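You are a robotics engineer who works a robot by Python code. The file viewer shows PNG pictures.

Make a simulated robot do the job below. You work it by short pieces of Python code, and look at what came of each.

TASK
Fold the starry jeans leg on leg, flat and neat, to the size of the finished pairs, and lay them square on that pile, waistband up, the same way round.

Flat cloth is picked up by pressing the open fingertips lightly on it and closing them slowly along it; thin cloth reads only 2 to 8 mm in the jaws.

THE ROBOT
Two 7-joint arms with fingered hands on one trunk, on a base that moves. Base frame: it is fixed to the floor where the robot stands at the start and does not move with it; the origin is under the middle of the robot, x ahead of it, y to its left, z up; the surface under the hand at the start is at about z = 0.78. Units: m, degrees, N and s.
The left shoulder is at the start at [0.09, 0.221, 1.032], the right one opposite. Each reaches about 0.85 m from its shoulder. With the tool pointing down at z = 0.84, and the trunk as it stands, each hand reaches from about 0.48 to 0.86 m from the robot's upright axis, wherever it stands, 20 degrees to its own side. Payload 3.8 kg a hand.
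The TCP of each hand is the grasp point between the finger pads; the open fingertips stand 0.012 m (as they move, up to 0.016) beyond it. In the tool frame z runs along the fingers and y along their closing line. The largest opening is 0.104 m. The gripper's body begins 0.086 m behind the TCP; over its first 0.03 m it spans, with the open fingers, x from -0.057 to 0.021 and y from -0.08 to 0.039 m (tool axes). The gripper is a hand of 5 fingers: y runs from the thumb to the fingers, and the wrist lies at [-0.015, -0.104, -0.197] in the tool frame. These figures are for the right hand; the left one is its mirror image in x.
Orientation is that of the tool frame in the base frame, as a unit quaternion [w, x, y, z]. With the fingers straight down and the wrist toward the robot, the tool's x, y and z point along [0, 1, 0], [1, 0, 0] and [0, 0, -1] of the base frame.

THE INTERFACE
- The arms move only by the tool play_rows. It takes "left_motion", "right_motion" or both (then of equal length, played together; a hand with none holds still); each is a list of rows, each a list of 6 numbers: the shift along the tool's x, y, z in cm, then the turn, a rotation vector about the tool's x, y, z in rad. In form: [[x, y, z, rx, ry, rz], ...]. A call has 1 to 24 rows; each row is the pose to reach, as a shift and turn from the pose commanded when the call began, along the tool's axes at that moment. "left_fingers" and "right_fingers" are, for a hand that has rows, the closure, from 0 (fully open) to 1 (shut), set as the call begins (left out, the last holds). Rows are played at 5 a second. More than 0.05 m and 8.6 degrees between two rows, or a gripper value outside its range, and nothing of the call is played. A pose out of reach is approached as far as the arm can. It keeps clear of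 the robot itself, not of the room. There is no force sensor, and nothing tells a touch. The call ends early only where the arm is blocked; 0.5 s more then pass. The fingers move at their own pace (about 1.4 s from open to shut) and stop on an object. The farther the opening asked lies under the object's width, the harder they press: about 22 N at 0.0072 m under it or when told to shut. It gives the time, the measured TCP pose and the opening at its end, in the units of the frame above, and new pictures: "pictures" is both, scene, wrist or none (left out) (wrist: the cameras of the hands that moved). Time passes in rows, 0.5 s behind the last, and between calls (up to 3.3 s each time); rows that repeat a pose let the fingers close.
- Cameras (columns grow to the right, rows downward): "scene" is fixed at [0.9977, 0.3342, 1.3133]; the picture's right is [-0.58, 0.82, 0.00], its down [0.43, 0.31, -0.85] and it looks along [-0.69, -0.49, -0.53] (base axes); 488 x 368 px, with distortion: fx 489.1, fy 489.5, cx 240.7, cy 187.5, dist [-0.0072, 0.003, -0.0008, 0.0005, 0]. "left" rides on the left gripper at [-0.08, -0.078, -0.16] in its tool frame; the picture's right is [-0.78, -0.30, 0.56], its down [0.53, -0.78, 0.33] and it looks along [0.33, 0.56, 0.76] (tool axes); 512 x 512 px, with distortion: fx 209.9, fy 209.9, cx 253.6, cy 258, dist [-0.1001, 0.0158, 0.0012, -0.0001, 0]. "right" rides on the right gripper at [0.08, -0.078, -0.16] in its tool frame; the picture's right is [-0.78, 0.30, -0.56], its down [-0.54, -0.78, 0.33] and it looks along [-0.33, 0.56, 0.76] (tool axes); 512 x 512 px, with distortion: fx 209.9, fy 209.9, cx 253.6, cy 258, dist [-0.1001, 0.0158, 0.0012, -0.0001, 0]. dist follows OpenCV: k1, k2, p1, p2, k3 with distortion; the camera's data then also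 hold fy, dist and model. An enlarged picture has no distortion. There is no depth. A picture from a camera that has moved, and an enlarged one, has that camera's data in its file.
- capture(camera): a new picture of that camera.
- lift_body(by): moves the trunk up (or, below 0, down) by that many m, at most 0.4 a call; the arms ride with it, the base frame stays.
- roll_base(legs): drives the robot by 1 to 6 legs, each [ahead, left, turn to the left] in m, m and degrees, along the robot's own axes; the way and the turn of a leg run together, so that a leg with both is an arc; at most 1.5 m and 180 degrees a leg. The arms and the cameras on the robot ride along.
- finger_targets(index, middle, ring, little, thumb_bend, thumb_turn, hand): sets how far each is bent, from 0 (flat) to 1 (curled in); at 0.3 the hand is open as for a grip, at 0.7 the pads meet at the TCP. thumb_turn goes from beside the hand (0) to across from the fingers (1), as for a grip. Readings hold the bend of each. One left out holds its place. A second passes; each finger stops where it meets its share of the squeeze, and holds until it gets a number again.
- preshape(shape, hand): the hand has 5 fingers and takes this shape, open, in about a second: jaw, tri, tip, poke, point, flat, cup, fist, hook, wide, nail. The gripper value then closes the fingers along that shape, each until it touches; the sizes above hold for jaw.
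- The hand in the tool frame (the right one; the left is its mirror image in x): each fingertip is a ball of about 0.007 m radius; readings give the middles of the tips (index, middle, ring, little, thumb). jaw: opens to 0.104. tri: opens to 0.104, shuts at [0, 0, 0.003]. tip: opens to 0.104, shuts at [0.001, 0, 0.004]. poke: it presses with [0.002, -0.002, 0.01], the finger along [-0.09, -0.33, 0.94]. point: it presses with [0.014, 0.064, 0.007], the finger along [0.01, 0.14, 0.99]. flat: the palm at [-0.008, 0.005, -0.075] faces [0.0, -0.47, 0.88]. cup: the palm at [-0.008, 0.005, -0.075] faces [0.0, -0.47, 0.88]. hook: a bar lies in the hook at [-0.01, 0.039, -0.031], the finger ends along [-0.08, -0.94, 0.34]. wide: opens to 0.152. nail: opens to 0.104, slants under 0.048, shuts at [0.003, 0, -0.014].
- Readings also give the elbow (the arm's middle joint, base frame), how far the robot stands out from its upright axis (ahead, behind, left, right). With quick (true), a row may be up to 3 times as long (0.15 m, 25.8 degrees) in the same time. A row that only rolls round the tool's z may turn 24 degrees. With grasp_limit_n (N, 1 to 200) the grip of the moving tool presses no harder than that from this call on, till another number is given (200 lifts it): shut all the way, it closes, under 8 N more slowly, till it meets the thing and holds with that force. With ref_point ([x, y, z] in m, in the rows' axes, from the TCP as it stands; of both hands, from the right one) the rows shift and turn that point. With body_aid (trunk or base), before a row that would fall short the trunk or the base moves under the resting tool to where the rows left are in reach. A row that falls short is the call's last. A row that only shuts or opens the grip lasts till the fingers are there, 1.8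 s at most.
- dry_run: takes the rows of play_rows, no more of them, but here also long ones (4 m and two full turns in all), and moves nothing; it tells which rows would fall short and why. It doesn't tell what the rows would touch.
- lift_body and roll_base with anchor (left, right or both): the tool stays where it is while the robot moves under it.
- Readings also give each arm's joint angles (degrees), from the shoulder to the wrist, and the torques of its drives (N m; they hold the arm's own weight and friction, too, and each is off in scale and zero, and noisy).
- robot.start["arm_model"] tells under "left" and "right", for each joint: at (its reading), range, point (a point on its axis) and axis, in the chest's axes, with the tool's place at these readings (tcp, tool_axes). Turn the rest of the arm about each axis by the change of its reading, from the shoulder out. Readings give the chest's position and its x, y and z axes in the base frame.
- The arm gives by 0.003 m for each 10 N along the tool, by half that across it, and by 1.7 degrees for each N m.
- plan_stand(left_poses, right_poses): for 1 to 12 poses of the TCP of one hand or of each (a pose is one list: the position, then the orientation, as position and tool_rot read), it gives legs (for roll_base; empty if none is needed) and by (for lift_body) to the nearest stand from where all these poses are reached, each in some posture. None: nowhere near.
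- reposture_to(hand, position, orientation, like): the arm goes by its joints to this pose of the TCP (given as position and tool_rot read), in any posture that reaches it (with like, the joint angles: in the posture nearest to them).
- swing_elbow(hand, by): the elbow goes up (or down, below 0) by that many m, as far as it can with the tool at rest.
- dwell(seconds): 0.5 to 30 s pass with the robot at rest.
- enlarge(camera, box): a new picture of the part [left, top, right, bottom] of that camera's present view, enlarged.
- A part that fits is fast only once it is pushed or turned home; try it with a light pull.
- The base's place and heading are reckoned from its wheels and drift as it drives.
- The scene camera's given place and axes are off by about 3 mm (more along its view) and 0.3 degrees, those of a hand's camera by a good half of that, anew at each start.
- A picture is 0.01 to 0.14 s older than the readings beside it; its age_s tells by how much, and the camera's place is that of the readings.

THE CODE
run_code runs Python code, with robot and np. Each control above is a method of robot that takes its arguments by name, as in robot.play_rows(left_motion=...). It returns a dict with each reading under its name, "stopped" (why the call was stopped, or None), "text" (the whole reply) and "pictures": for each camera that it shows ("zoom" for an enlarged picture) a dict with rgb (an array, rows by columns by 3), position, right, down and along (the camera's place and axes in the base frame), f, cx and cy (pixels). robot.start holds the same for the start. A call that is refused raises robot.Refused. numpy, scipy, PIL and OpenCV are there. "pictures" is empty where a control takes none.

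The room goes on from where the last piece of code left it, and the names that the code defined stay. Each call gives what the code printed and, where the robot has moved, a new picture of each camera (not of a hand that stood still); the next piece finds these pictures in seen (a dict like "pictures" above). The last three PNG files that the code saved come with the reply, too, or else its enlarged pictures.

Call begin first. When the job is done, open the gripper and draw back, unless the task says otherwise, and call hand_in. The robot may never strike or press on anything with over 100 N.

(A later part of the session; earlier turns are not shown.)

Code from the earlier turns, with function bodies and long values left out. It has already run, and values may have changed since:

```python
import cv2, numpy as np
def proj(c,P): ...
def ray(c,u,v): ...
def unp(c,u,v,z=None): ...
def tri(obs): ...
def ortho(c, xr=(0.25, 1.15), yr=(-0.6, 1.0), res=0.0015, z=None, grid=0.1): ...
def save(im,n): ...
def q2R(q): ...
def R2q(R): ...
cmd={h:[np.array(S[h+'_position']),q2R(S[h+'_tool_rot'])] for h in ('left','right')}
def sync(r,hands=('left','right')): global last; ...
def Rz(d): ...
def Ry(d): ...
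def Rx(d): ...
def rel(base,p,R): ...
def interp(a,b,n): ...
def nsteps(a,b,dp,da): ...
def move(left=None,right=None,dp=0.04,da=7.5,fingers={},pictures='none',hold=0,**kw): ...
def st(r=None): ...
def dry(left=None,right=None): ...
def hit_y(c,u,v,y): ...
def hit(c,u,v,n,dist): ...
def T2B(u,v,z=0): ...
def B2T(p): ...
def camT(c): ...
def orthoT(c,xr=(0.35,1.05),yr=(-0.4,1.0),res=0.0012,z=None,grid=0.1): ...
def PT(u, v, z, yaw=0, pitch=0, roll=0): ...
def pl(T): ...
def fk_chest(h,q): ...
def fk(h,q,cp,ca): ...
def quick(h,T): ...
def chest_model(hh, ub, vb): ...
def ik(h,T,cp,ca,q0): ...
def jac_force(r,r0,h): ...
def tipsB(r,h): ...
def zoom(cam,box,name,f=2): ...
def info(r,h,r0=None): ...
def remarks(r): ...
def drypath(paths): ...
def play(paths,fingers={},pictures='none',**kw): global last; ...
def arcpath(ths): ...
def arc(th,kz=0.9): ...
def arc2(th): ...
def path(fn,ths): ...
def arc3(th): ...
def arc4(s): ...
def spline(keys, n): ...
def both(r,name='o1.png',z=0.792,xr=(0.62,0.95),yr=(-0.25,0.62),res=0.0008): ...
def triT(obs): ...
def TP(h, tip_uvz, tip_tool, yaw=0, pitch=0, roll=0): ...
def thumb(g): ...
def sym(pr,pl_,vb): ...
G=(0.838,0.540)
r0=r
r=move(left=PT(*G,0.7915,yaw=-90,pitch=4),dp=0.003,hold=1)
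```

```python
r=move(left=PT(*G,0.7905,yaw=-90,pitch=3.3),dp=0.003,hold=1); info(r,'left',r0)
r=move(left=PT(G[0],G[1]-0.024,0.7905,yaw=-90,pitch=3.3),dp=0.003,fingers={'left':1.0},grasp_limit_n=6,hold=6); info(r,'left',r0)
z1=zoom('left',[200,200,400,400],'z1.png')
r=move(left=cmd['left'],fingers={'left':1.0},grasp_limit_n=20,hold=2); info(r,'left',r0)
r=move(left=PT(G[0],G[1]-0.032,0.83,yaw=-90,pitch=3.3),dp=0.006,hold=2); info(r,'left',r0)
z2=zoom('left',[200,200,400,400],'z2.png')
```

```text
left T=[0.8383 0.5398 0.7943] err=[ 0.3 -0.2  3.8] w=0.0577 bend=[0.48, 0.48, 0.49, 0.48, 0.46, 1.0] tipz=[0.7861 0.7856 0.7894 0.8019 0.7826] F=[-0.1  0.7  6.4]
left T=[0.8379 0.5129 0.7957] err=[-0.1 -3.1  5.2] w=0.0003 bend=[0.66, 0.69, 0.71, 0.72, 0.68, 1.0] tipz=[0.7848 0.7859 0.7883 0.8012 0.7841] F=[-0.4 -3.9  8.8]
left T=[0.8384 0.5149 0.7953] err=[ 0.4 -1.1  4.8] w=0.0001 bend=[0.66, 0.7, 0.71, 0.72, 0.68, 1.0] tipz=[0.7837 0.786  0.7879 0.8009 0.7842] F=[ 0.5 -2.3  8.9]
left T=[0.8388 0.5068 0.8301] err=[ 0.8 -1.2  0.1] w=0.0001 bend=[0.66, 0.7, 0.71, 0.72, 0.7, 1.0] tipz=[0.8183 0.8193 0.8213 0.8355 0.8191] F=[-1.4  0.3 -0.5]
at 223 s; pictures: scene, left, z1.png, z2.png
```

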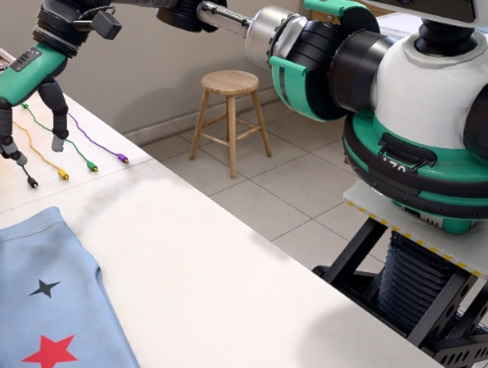

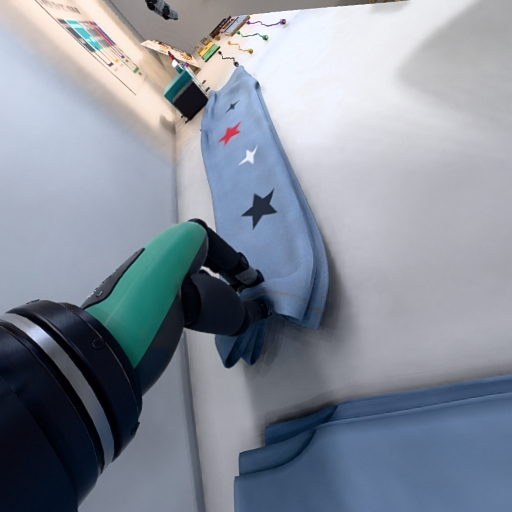

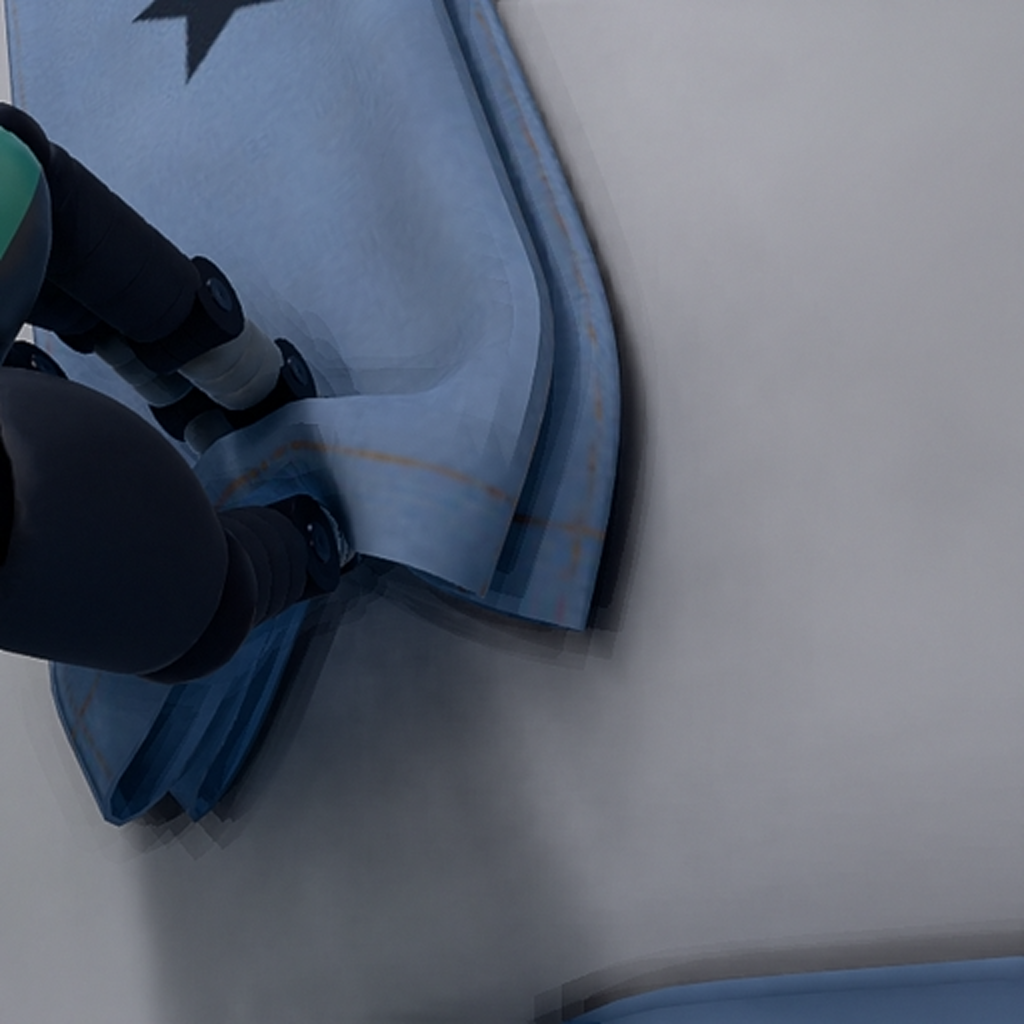

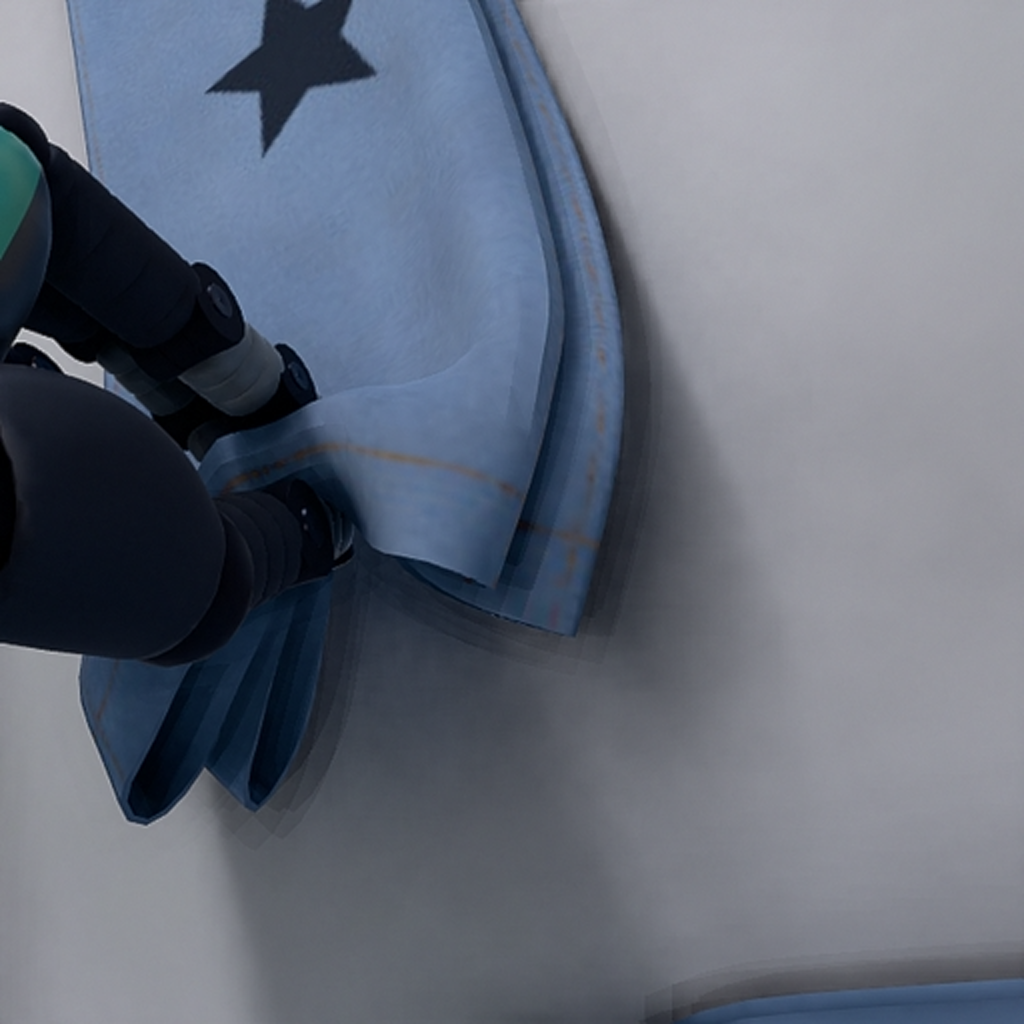

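```python
K1=[(0.838,0.508,0.83,-90,3.3),(0.836,0.455,0.865,-90,2),(0.833,0.40,0.912,-90,0),(0.83,0.345,0.943,-90,-3)]
K2=[(0.83,0.345,0.943,-90,-3),(0.826,0.29,0.912,-90,-8),(0.823,0.24,0.866,-90,-13),(0.82,0.192,0.825,-90,-16)]
drypath({'left':spline(K1,12)+spline(K2,12)})
r=move(right=PT(0.64,-0.06,0.95,yaw=10))
r=play({'left':spline(K1,24)}); info(r,'left')
r=move(right=cmd['right'],left=cmd['left'],hold=1,pictures='wrist')
z2=zoom('right',[0,0,240,240],'z2.png')
```

```text
['every row is in reach']
left T=[0.8315 0.3456 0.9427] err=[ 1.5  0.6 -0.3] w=0.0001 bend=[0.66, 0.7, 0.72, 0.72, 0.7, 1.0] tipz=[0.9302 0.9315 0.934  0.9481 0.9328]
at 230 s; pictures: scene, right, left, z2.png
```

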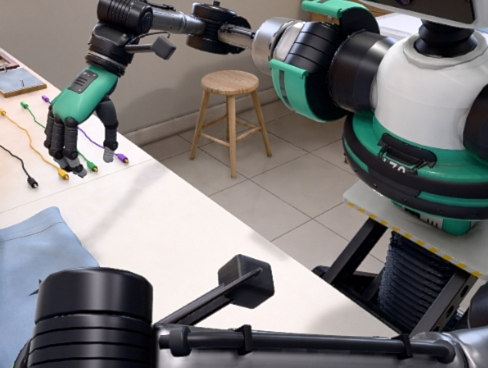

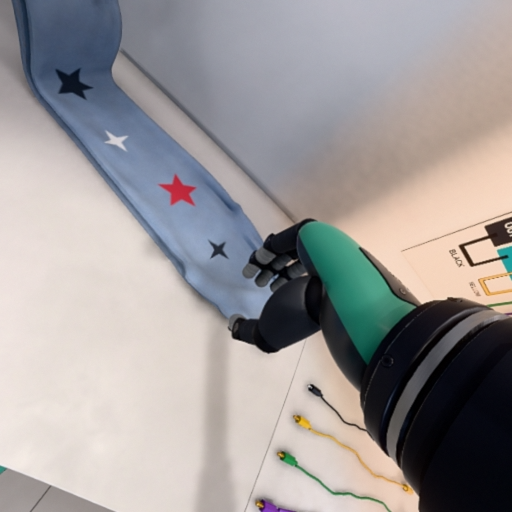

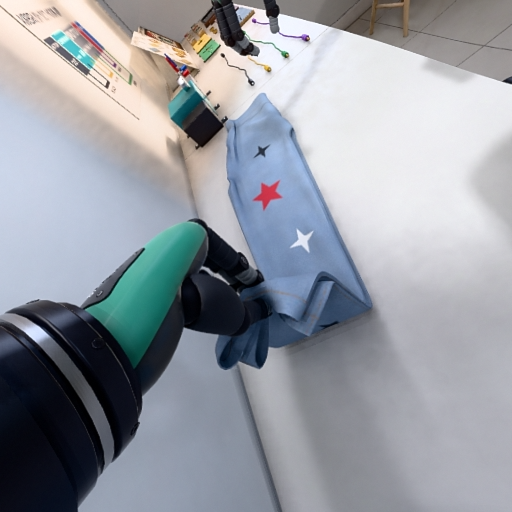

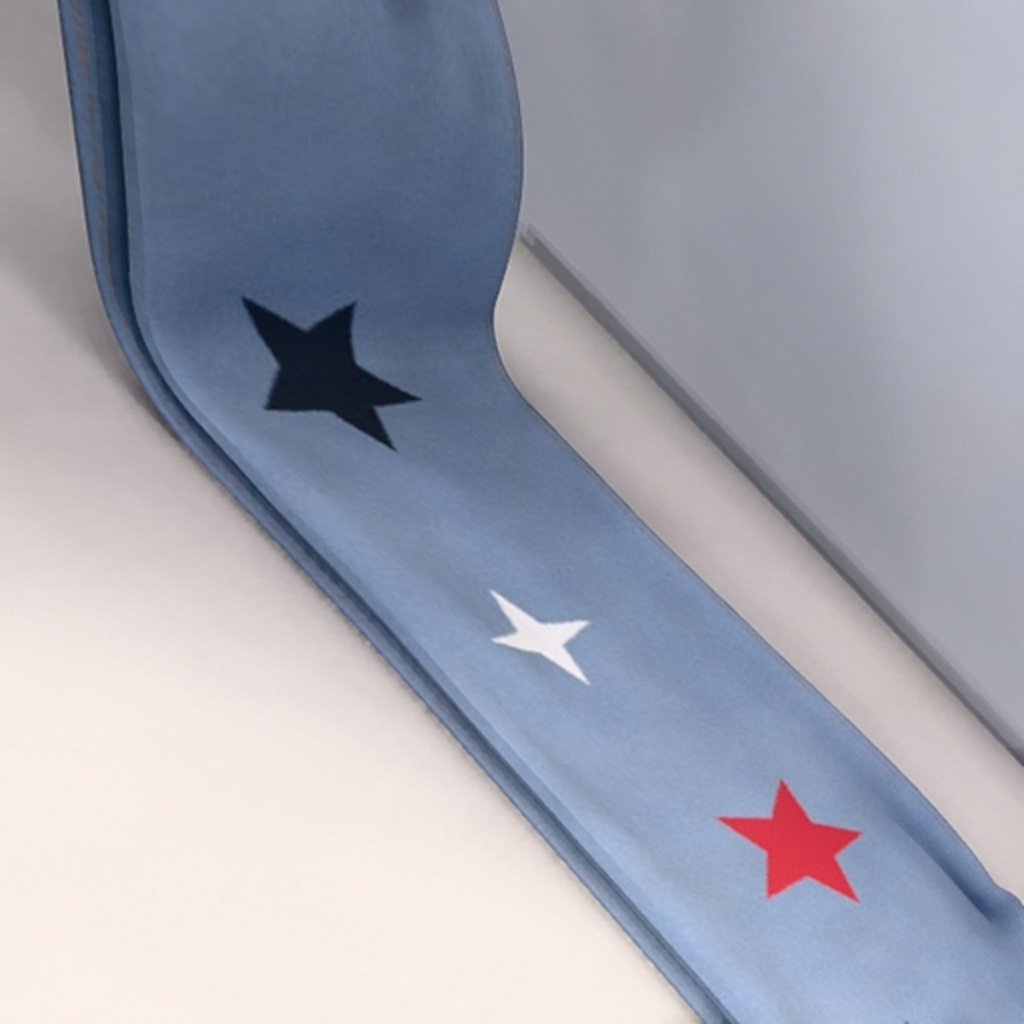

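```python
r=move(right=PT(0.62,-0.06,0.95,yaw=-15))
r=play({'left':spline(K2,22)}); info(r,'left')
r=move(right=cmd['right'],left=cmd['left'],hold=1,pictures='wrist')
both(r,xr=(0.62,0.95),yr=(-0.25,0.45),z=0.795,res=0.0007)
z1=zoom('left',[170,220,450,500],'z1.png')
uv=proj(r['pictures']['right'],T2B(0.81,0.23,0.8)); z2=zoom('right',[max(0,uv[0]-80),max(0,uv[1]-80),uv[0]+80,uv[1]+80],'z2.png')
```

```text
left T=[0.8201 0.1928 0.8249] err=[ 0.1  0.8 -0.1] w=0.0001 bend=[0.66, 0.7, 0.72, 0.72, 0.7, 1.0] tipz=[0.8119 0.8123 0.8164 0.8295 0.8173]
at 237 s; pictures: scene, right, left, o1.png, z1.png, z2.png
```

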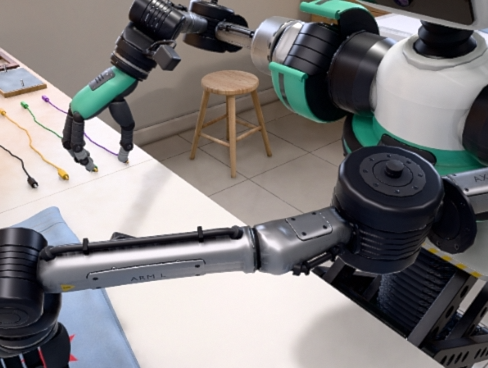

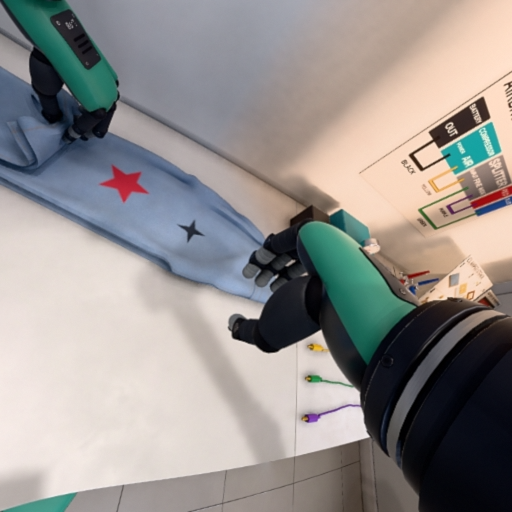

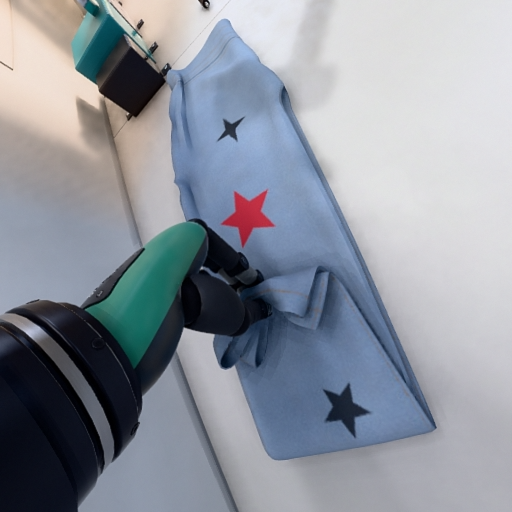

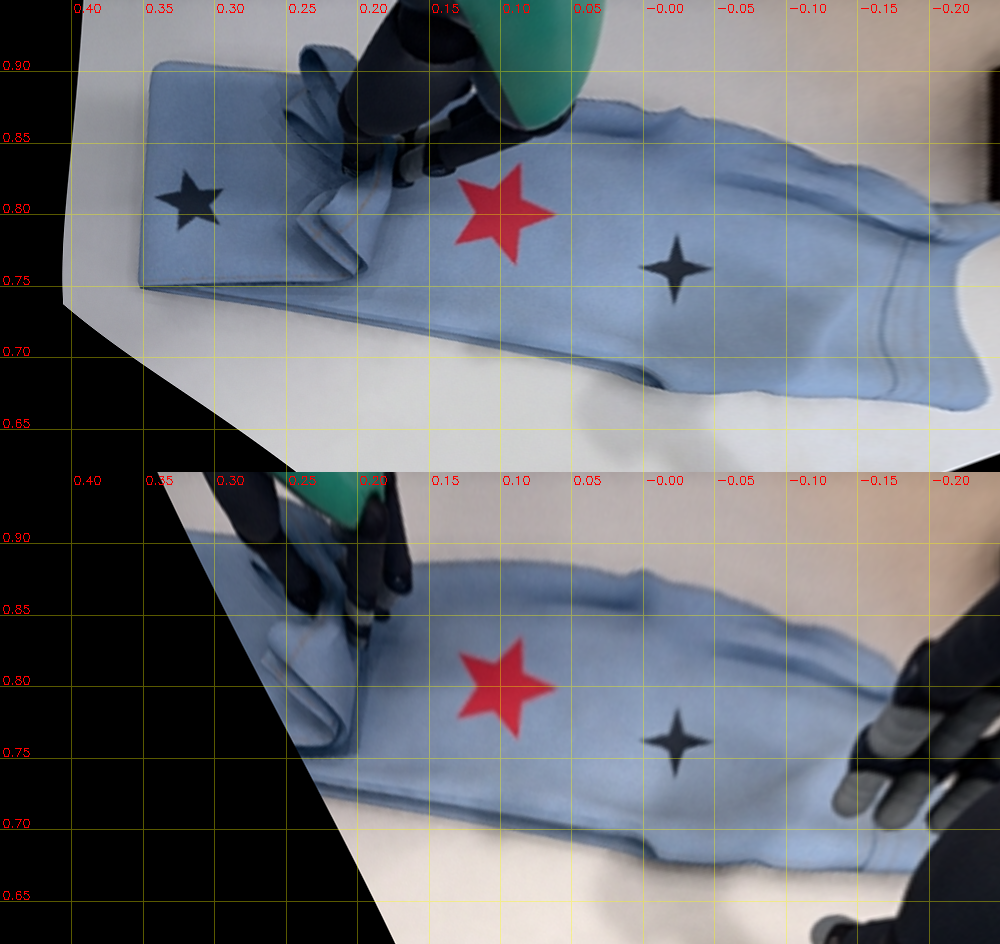

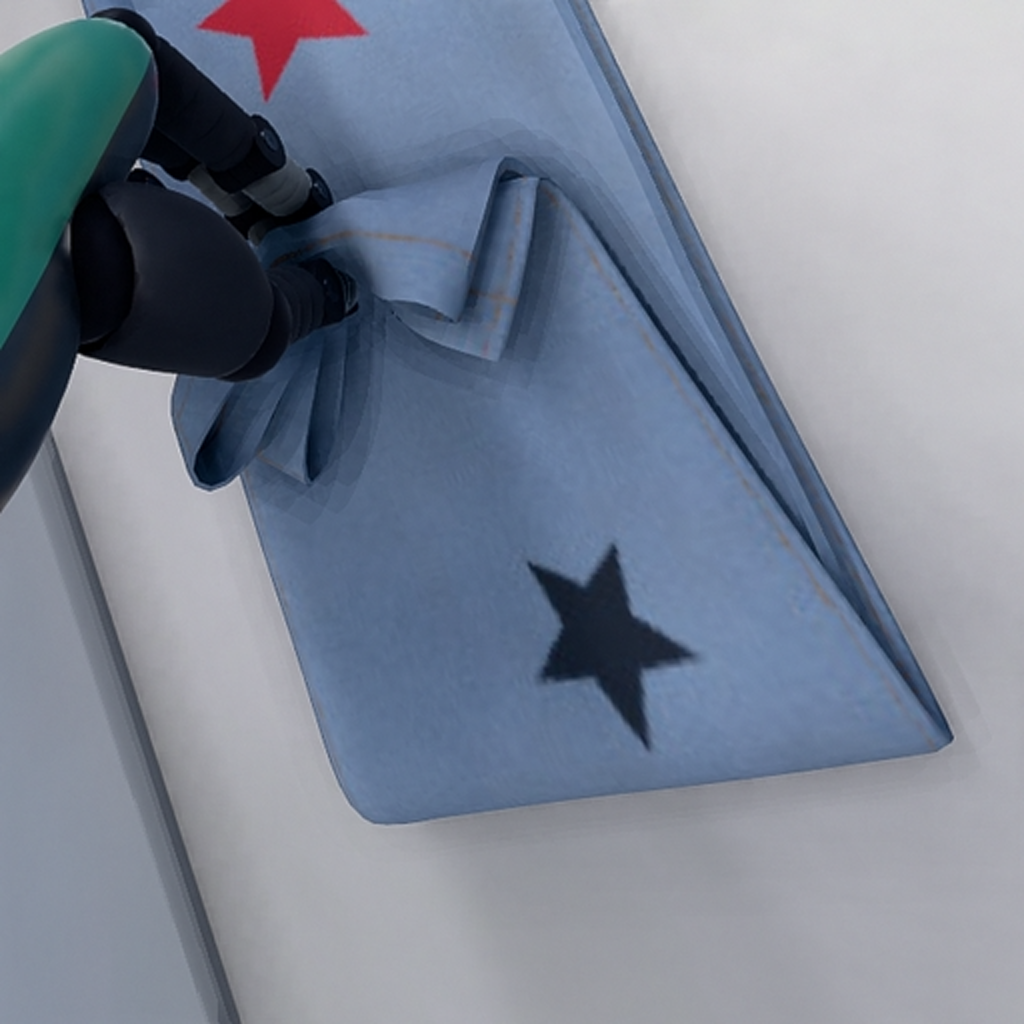

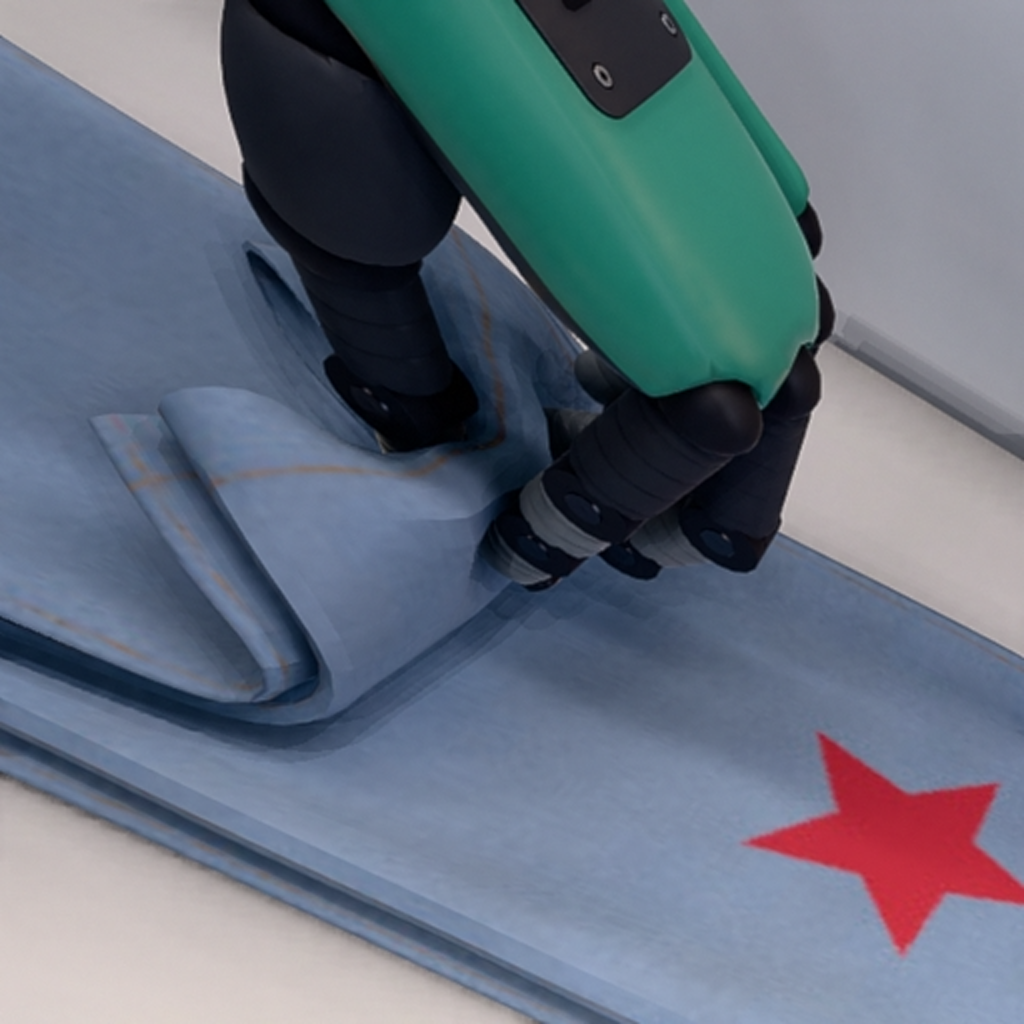

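```python
r=move(left=PT(0.817,0.186,0.818,yaw=-90,pitch=-8),dp=0.003,da=2,hold=1)
r=move(left=PT(0.817,0.154,0.818,yaw=-90,pitch=3),dp=0.006,da=2,fingers={'left':0.45},hold=3); info(r,'left')
r=move(right=cmd['right'],left=cmd['left'],hold=1,pictures='wrist')
z1=zoom('left',[170,180,450,460],'z1.png')
uv=proj(r['pictures']['right'],T2B(0.81,0.18,0.8)); z2=zoom('right',[max(0,uv[0]-80),max(0,uv[1]-80),uv[0]+80,uv[1]+80],'z2.png')
```

```text
left T=[0.817  0.152  0.8182] err=[-0.  -2.   0.2] w=0.0568 bend=[0.48, 0.48, 0.48, 0.48, 0.48, 1.0] tipz=[0.8098 0.8094 0.8134 0.8258 0.8058]
at 241 s; pictures: scene, left, z1.png, z2.png
```

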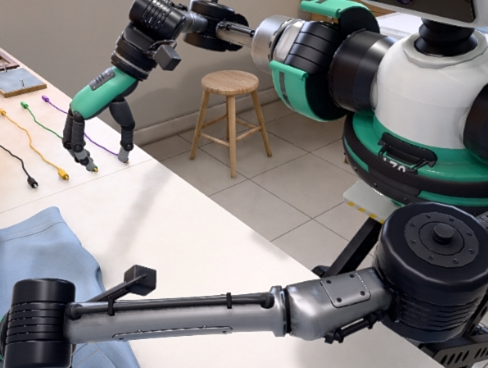

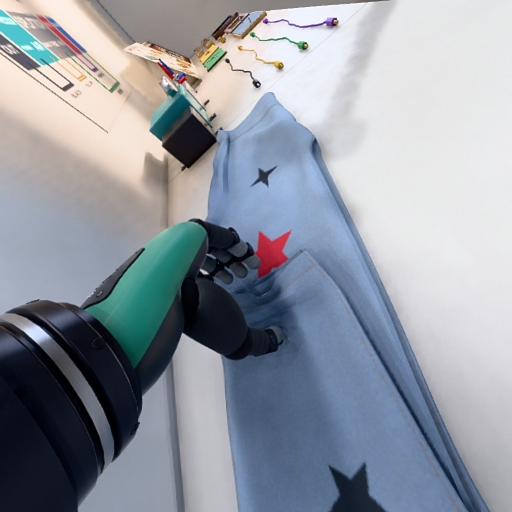

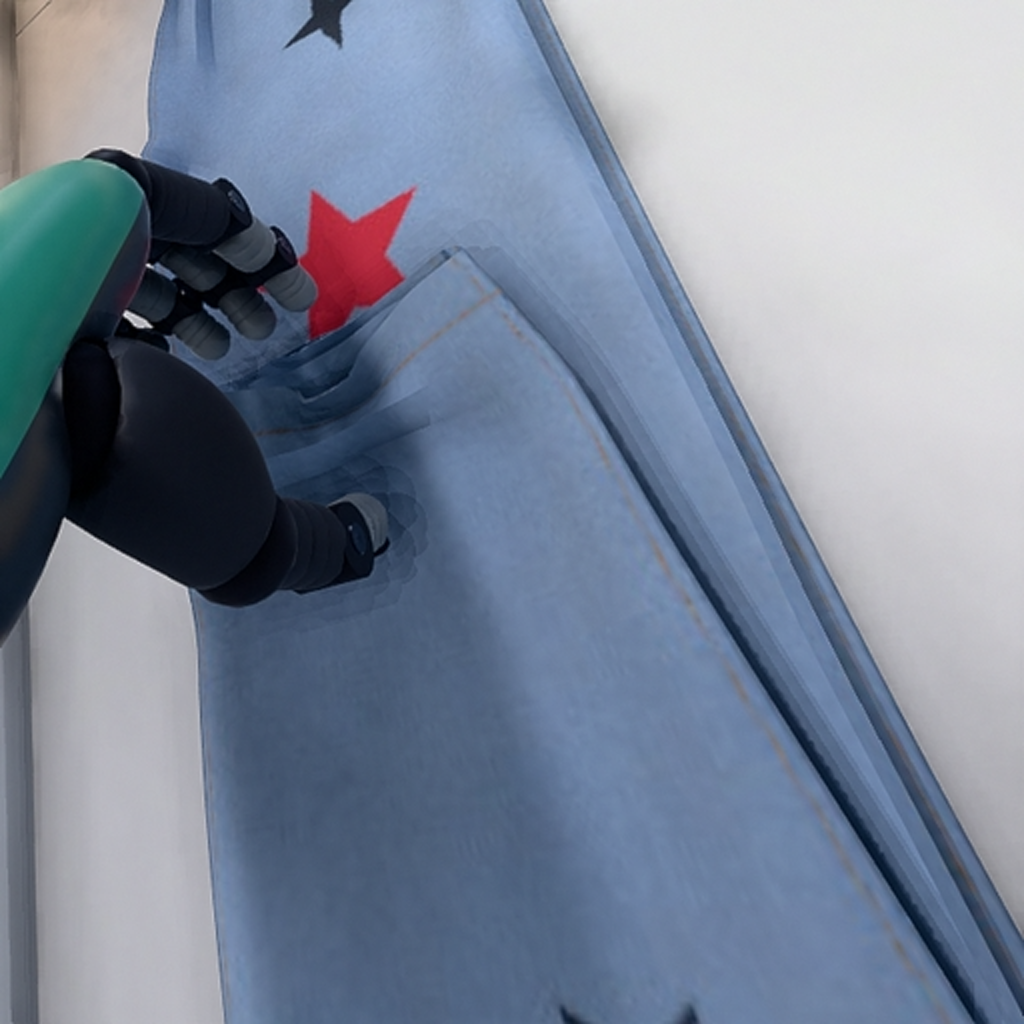

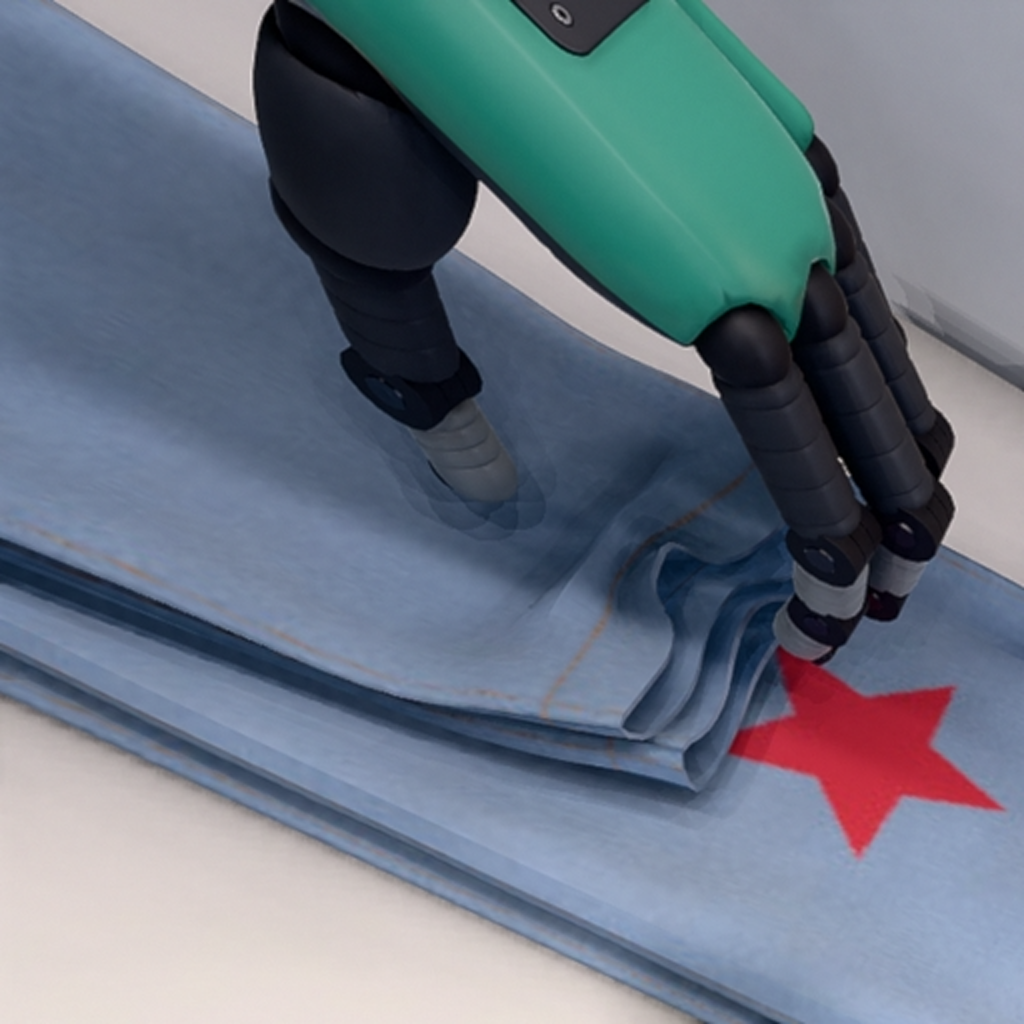

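```python
Ks=[TP('left',(0.817,v,z),thumb(0.45),yaw=-90,pitch=p) for v,z,p in [(0.185,0.812,10),(0.170,0.808,14),(0.155,0.802,16),(0.143,0.797,16),(0.140,0.7965,16)]]
for T in Ks: r=move(left=T,dp=0.004,da=3)
info(r,'left',r0)
r=robot.dwell(seconds=1.5)
r=move(left=TP('left',(0.817,0.138,0.86),thumb(0.45),yaw=-90,pitch=10),dp=0.012)
r=move(left=PT(0.74,0.38,0.98,yaw=-20),right=PT(0.70,-0.02,0.97,yaw=-5),hold=2,pictures='wrist')
both(r,xr=(0.62,0.95),yr=(-0.25,0.45),z=0.80,res=0.0007)
uv=proj(r['pictures']['right'],T2B(0.81,0.15,0.8)); z2=zoom('right',[max(0,uv[0]-80),max(0,uv[1]-80),uv[0]+80,uv[1]+80],'z2.png')
```

```text
left T=[0.8171 0.1068 0.8118] err=[0.1 0.9 2.4] w=0.0572 bend=[0.48, 0.48, 0.48, 0.48, 0.48, 1.0] tipz=[0.8113 0.811  0.8149 0.8271 0.7923] F=[-5.5 10.3  4.3]
at 252 s; pictures: scene, right, left, o1.png, z2.png
```

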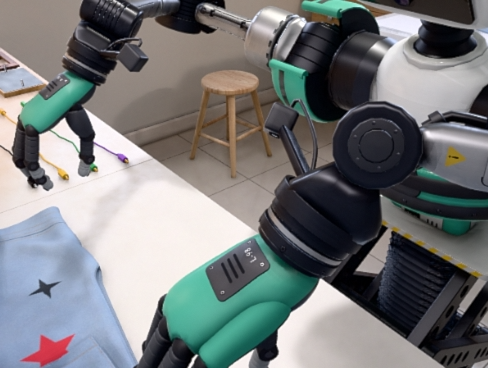

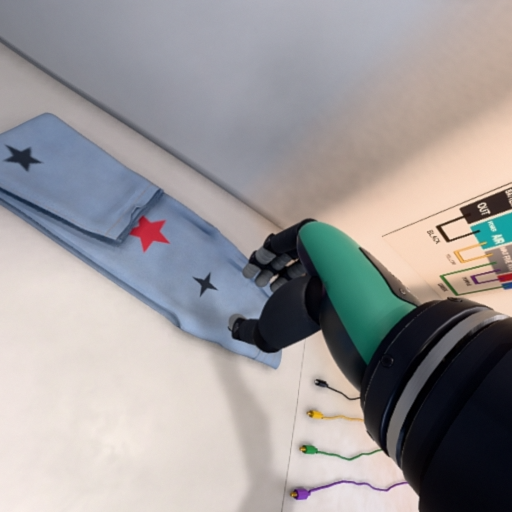

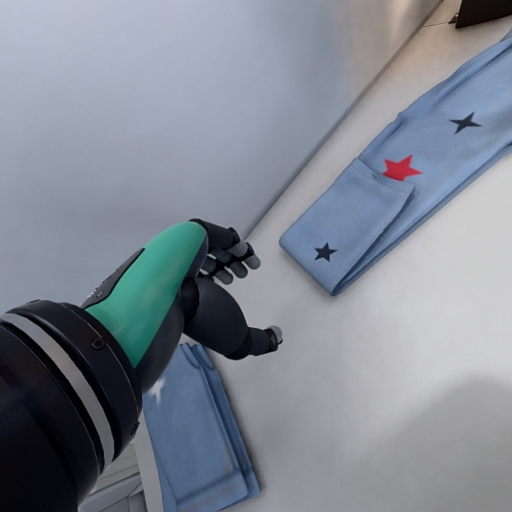

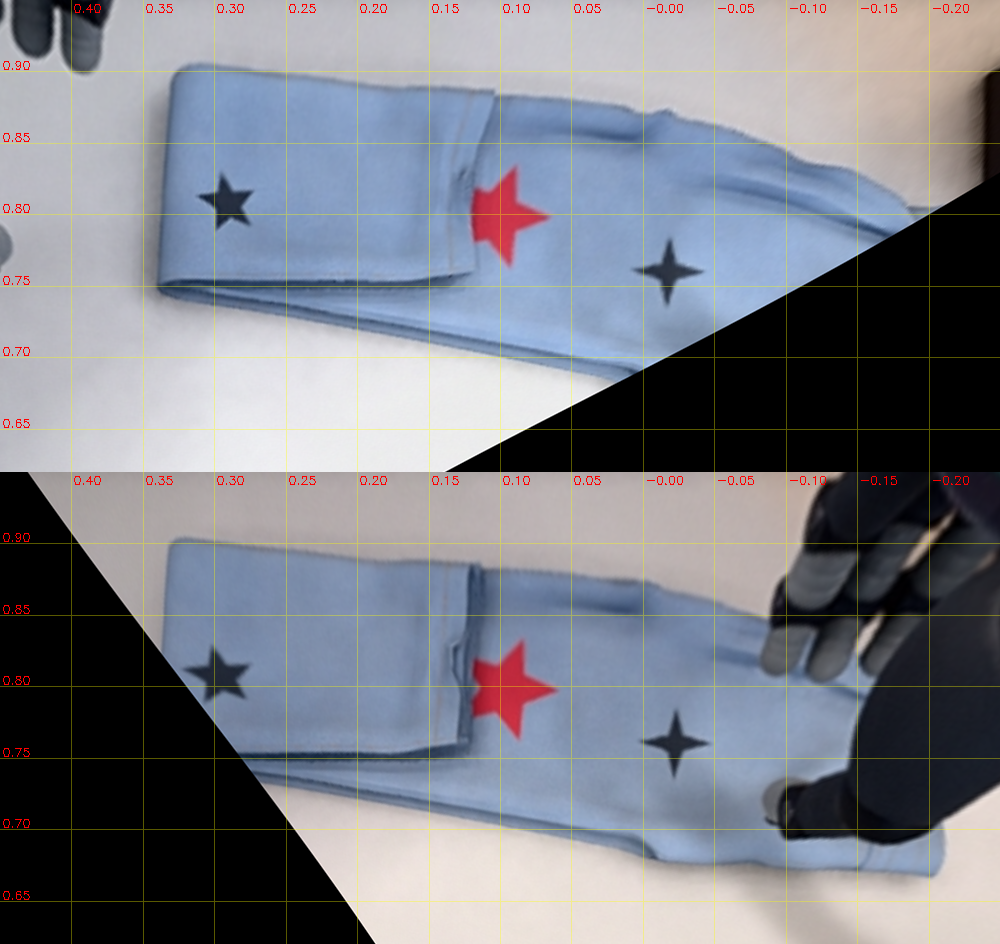

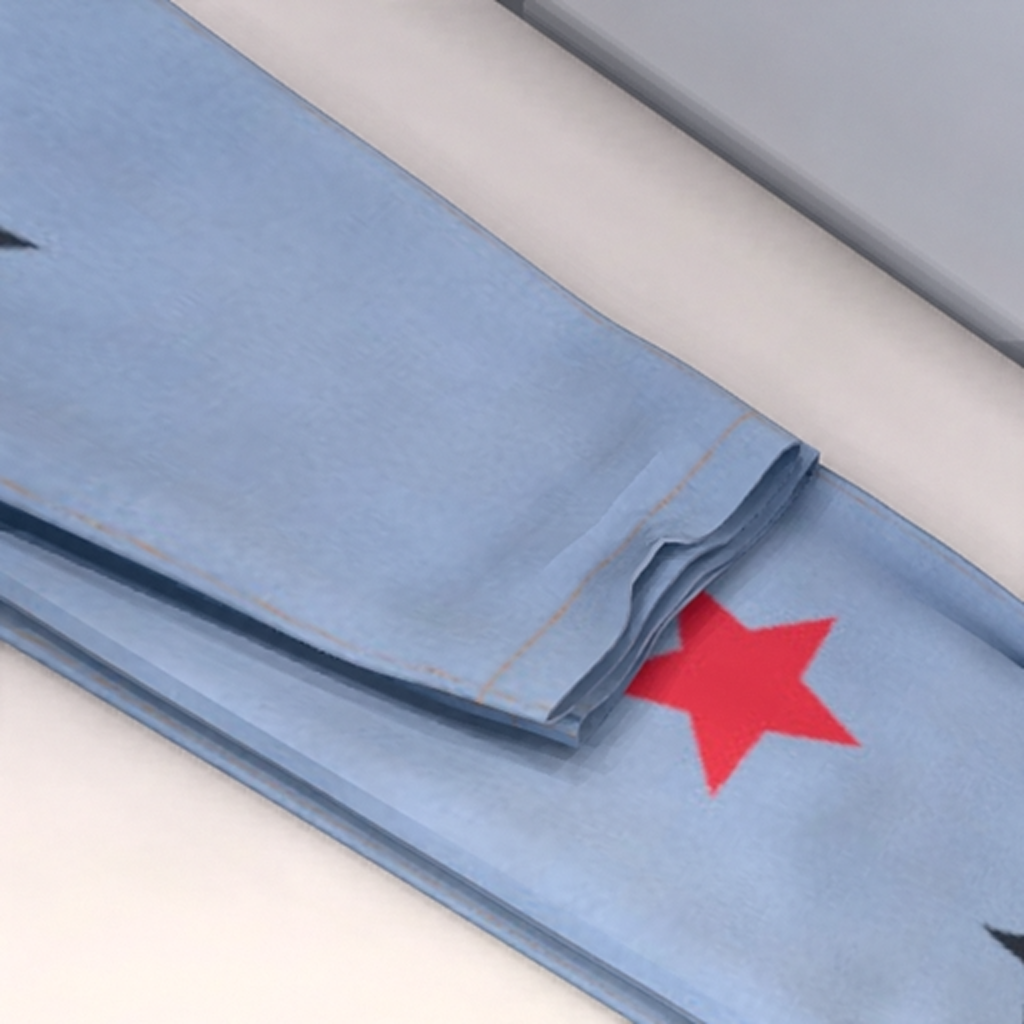

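```python
r=move(left=PT(0.66,0.30,0.93,yaw=-45,pitch=15),right=PT(0.72,-0.20,0.90,yaw=15),fingers={'right':0.85},hold=2,pictures='wrist')
uv=proj(r['pictures']['right'],T2B(0.79,-0.09,0.8)); z2=zoom('right',[max(0,uv[0]-120),max(0,uv[1]-120),uv[0]+120,uv[1]+120],'z2.png')
uv=proj(r['pictures']['left'],T2B(0.79,-0.05,0.8)); z1=zoom('left',[max(0,uv[0]-70),max(0,uv[1]-70),min(512,uv[0]+70),uv[1]+70],'z1.png')
```

```text
at 254 s; pictures: scene, right, left, z2.png, z1.png
```

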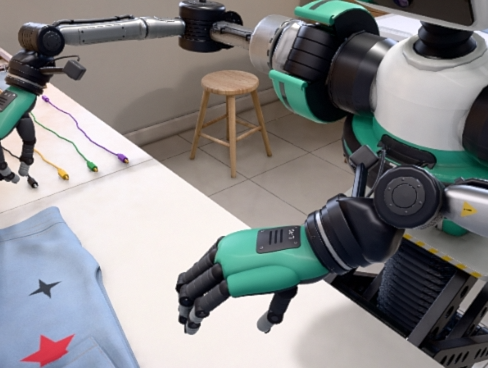

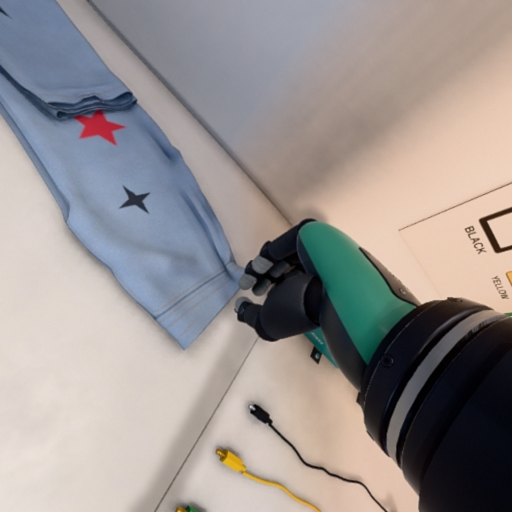

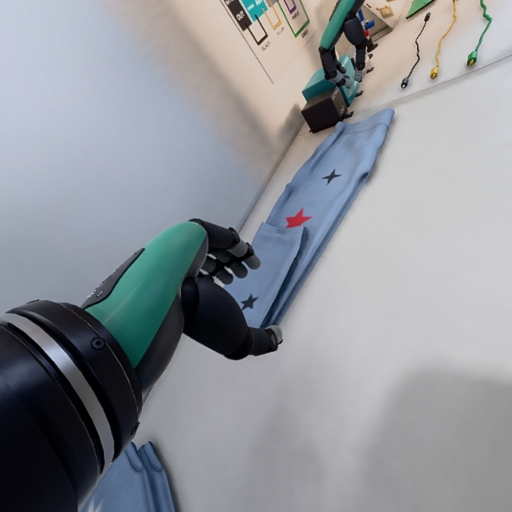

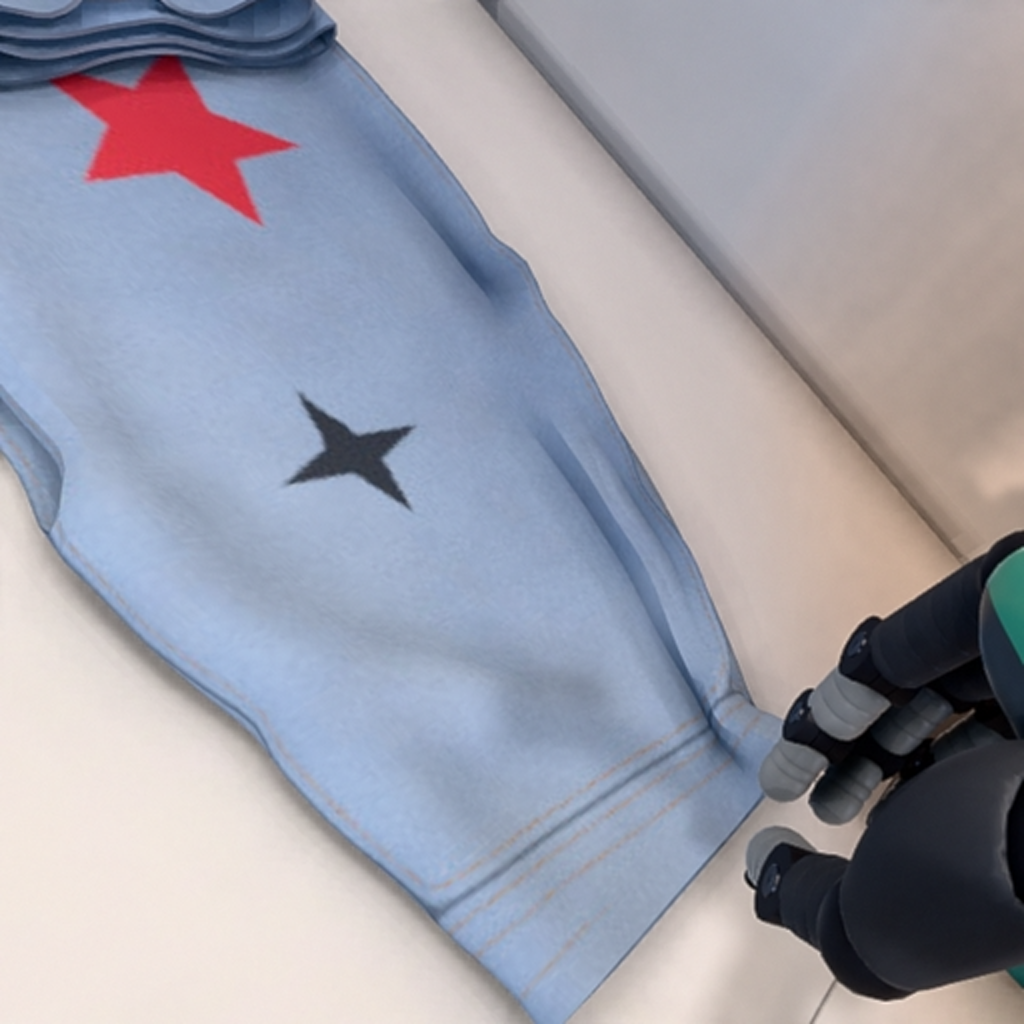

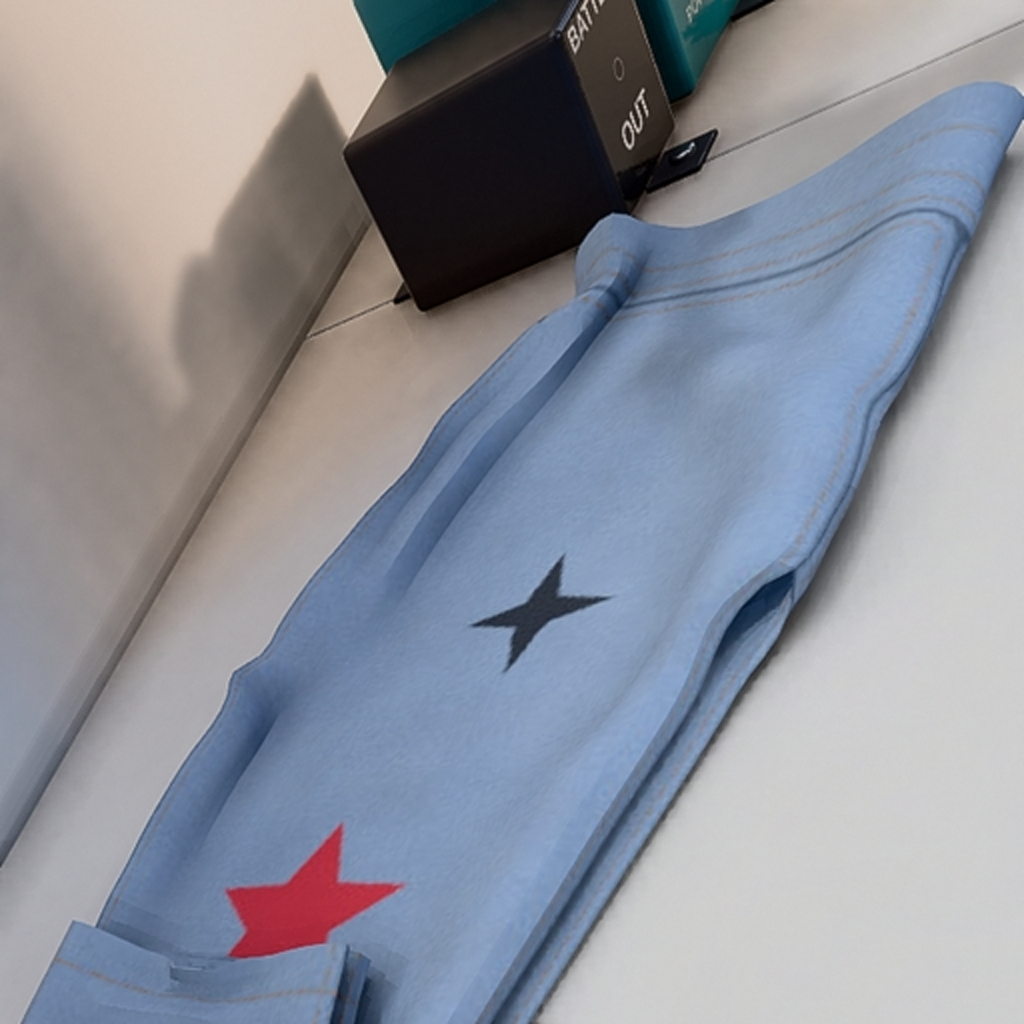

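```python
def spread(h,u_th,v,zc,yaw=0,g0=0.86,g1=0.56,pitch=2):
    A=TP(h,(u_th,v,zc+0.007),thumb(g0),yaw=yaw,pitch=pitch); B=TP(h,(u_th,v,zc+0.007),thumb(g1),yaw=yaw,pitch=pitch)
    up=np.array([0,0,0.04])
    move(**{h:(A[0]+up,A[1])},fingers={h:g0},dp=0.025,hold=2)
    r0=move(**{h:(A[0]+up*0.4,A[1])},dp=0.012)
    r=move(**{h:A},dp=0.005,hold=1); info(r,h,r0)
    r=move(**{h:B},dp=0.004,fingers={h:g1},hold=2); info(r,h,r0)
    return move(**{h:(B[0]+up,B[1])},dp=0.012)
spread('right',0.764,-0.178,0.7855)
spread('right',0.785,-0.115,0.786,yaw=-10)
spread('right',0.835,0.01,0.786)
r=move(right=PT(0.72,-0.20,0.90,yaw=15),hold=2,pictures='wrist')
uv=proj(r['pictures']['right'],T2B(0.79,-0.09,0.8)); z2=zoom('right',[max(0,uv[0]-120),max(0,uv[1]-120),uv[0]+120,uv[1]+120],'z2.png')
uv=proj(seen['left'],T2B(0.79,-0.05,0.8)); z1=zoom('left',[max(0,uv[0]-70),max(0,uv[1]-70),min(512,uv[0]+70),uv[1]+70],'z1.png')
```

```text
right T=[ 0.7796 -0.1768  0.7983] err=[0.5 1.2 2.3] w=0.0163 bend=[0.67, 0.66, 0.67, 0.68, 0.64, 1.0] tipz=[0.7891 0.7891 0.7922 0.8043 0.7889] F=[-2.   0.2  5.2]
right T=[ 0.795  -0.1754  0.7983] err=[0.5 2.6 1.7] w=0.0493 bend=[0.52, 0.52, 0.52, 0.53, 0.51, 1.0] tipz=[0.7881 0.7892 0.7922 0.8046 0.7872] F=[1.9 1.6 0.8]
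right T=[ 0.7993 -0.1154  0.7969] err=[-0.6  2.2  0.4] w=0.0152 bend=[0.65, 0.65, 0.64, 0.64, 0.65, 1.0] tipz=[0.7856 0.7864 0.791  0.8025 0.7867] F=[0.  0.4 1.9]
right T=[ 0.8145 -0.1193  0.7975] err=[-0.6  1.   0.4] w=0.0287 bend=[0.65, 0.58, 0.6, 0.6, 0.63, 1.0] tipz=[0.7878 0.788  0.7911 0.8034 0.7901] F=[-1.1  0.   0.4]
right T=[0.8518 0.0113 0.7982] err=[1.7 1.3 1.7] w=0.0142 bend=[0.64, 0.64, 0.64, 0.65, 0.65, 1.0] tipz=[0.7879 0.7883 0.7916 0.8037 0.7874] F=[-0.5 -0.3  3.5]
right T=[0.8649 0.0112 0.7984] err=[-0.6  1.2  1.3] w=0.0489 bend=[0.52, 0.53, 0.52, 0.53, 0.51, 1.0] tipz=[0.7878 0.7879 0.7927 0.8044 0.787 ] F=[-0.1  1.  -0.4]
at 277 s; pictures: scene, right, z2.png, z1.png
```

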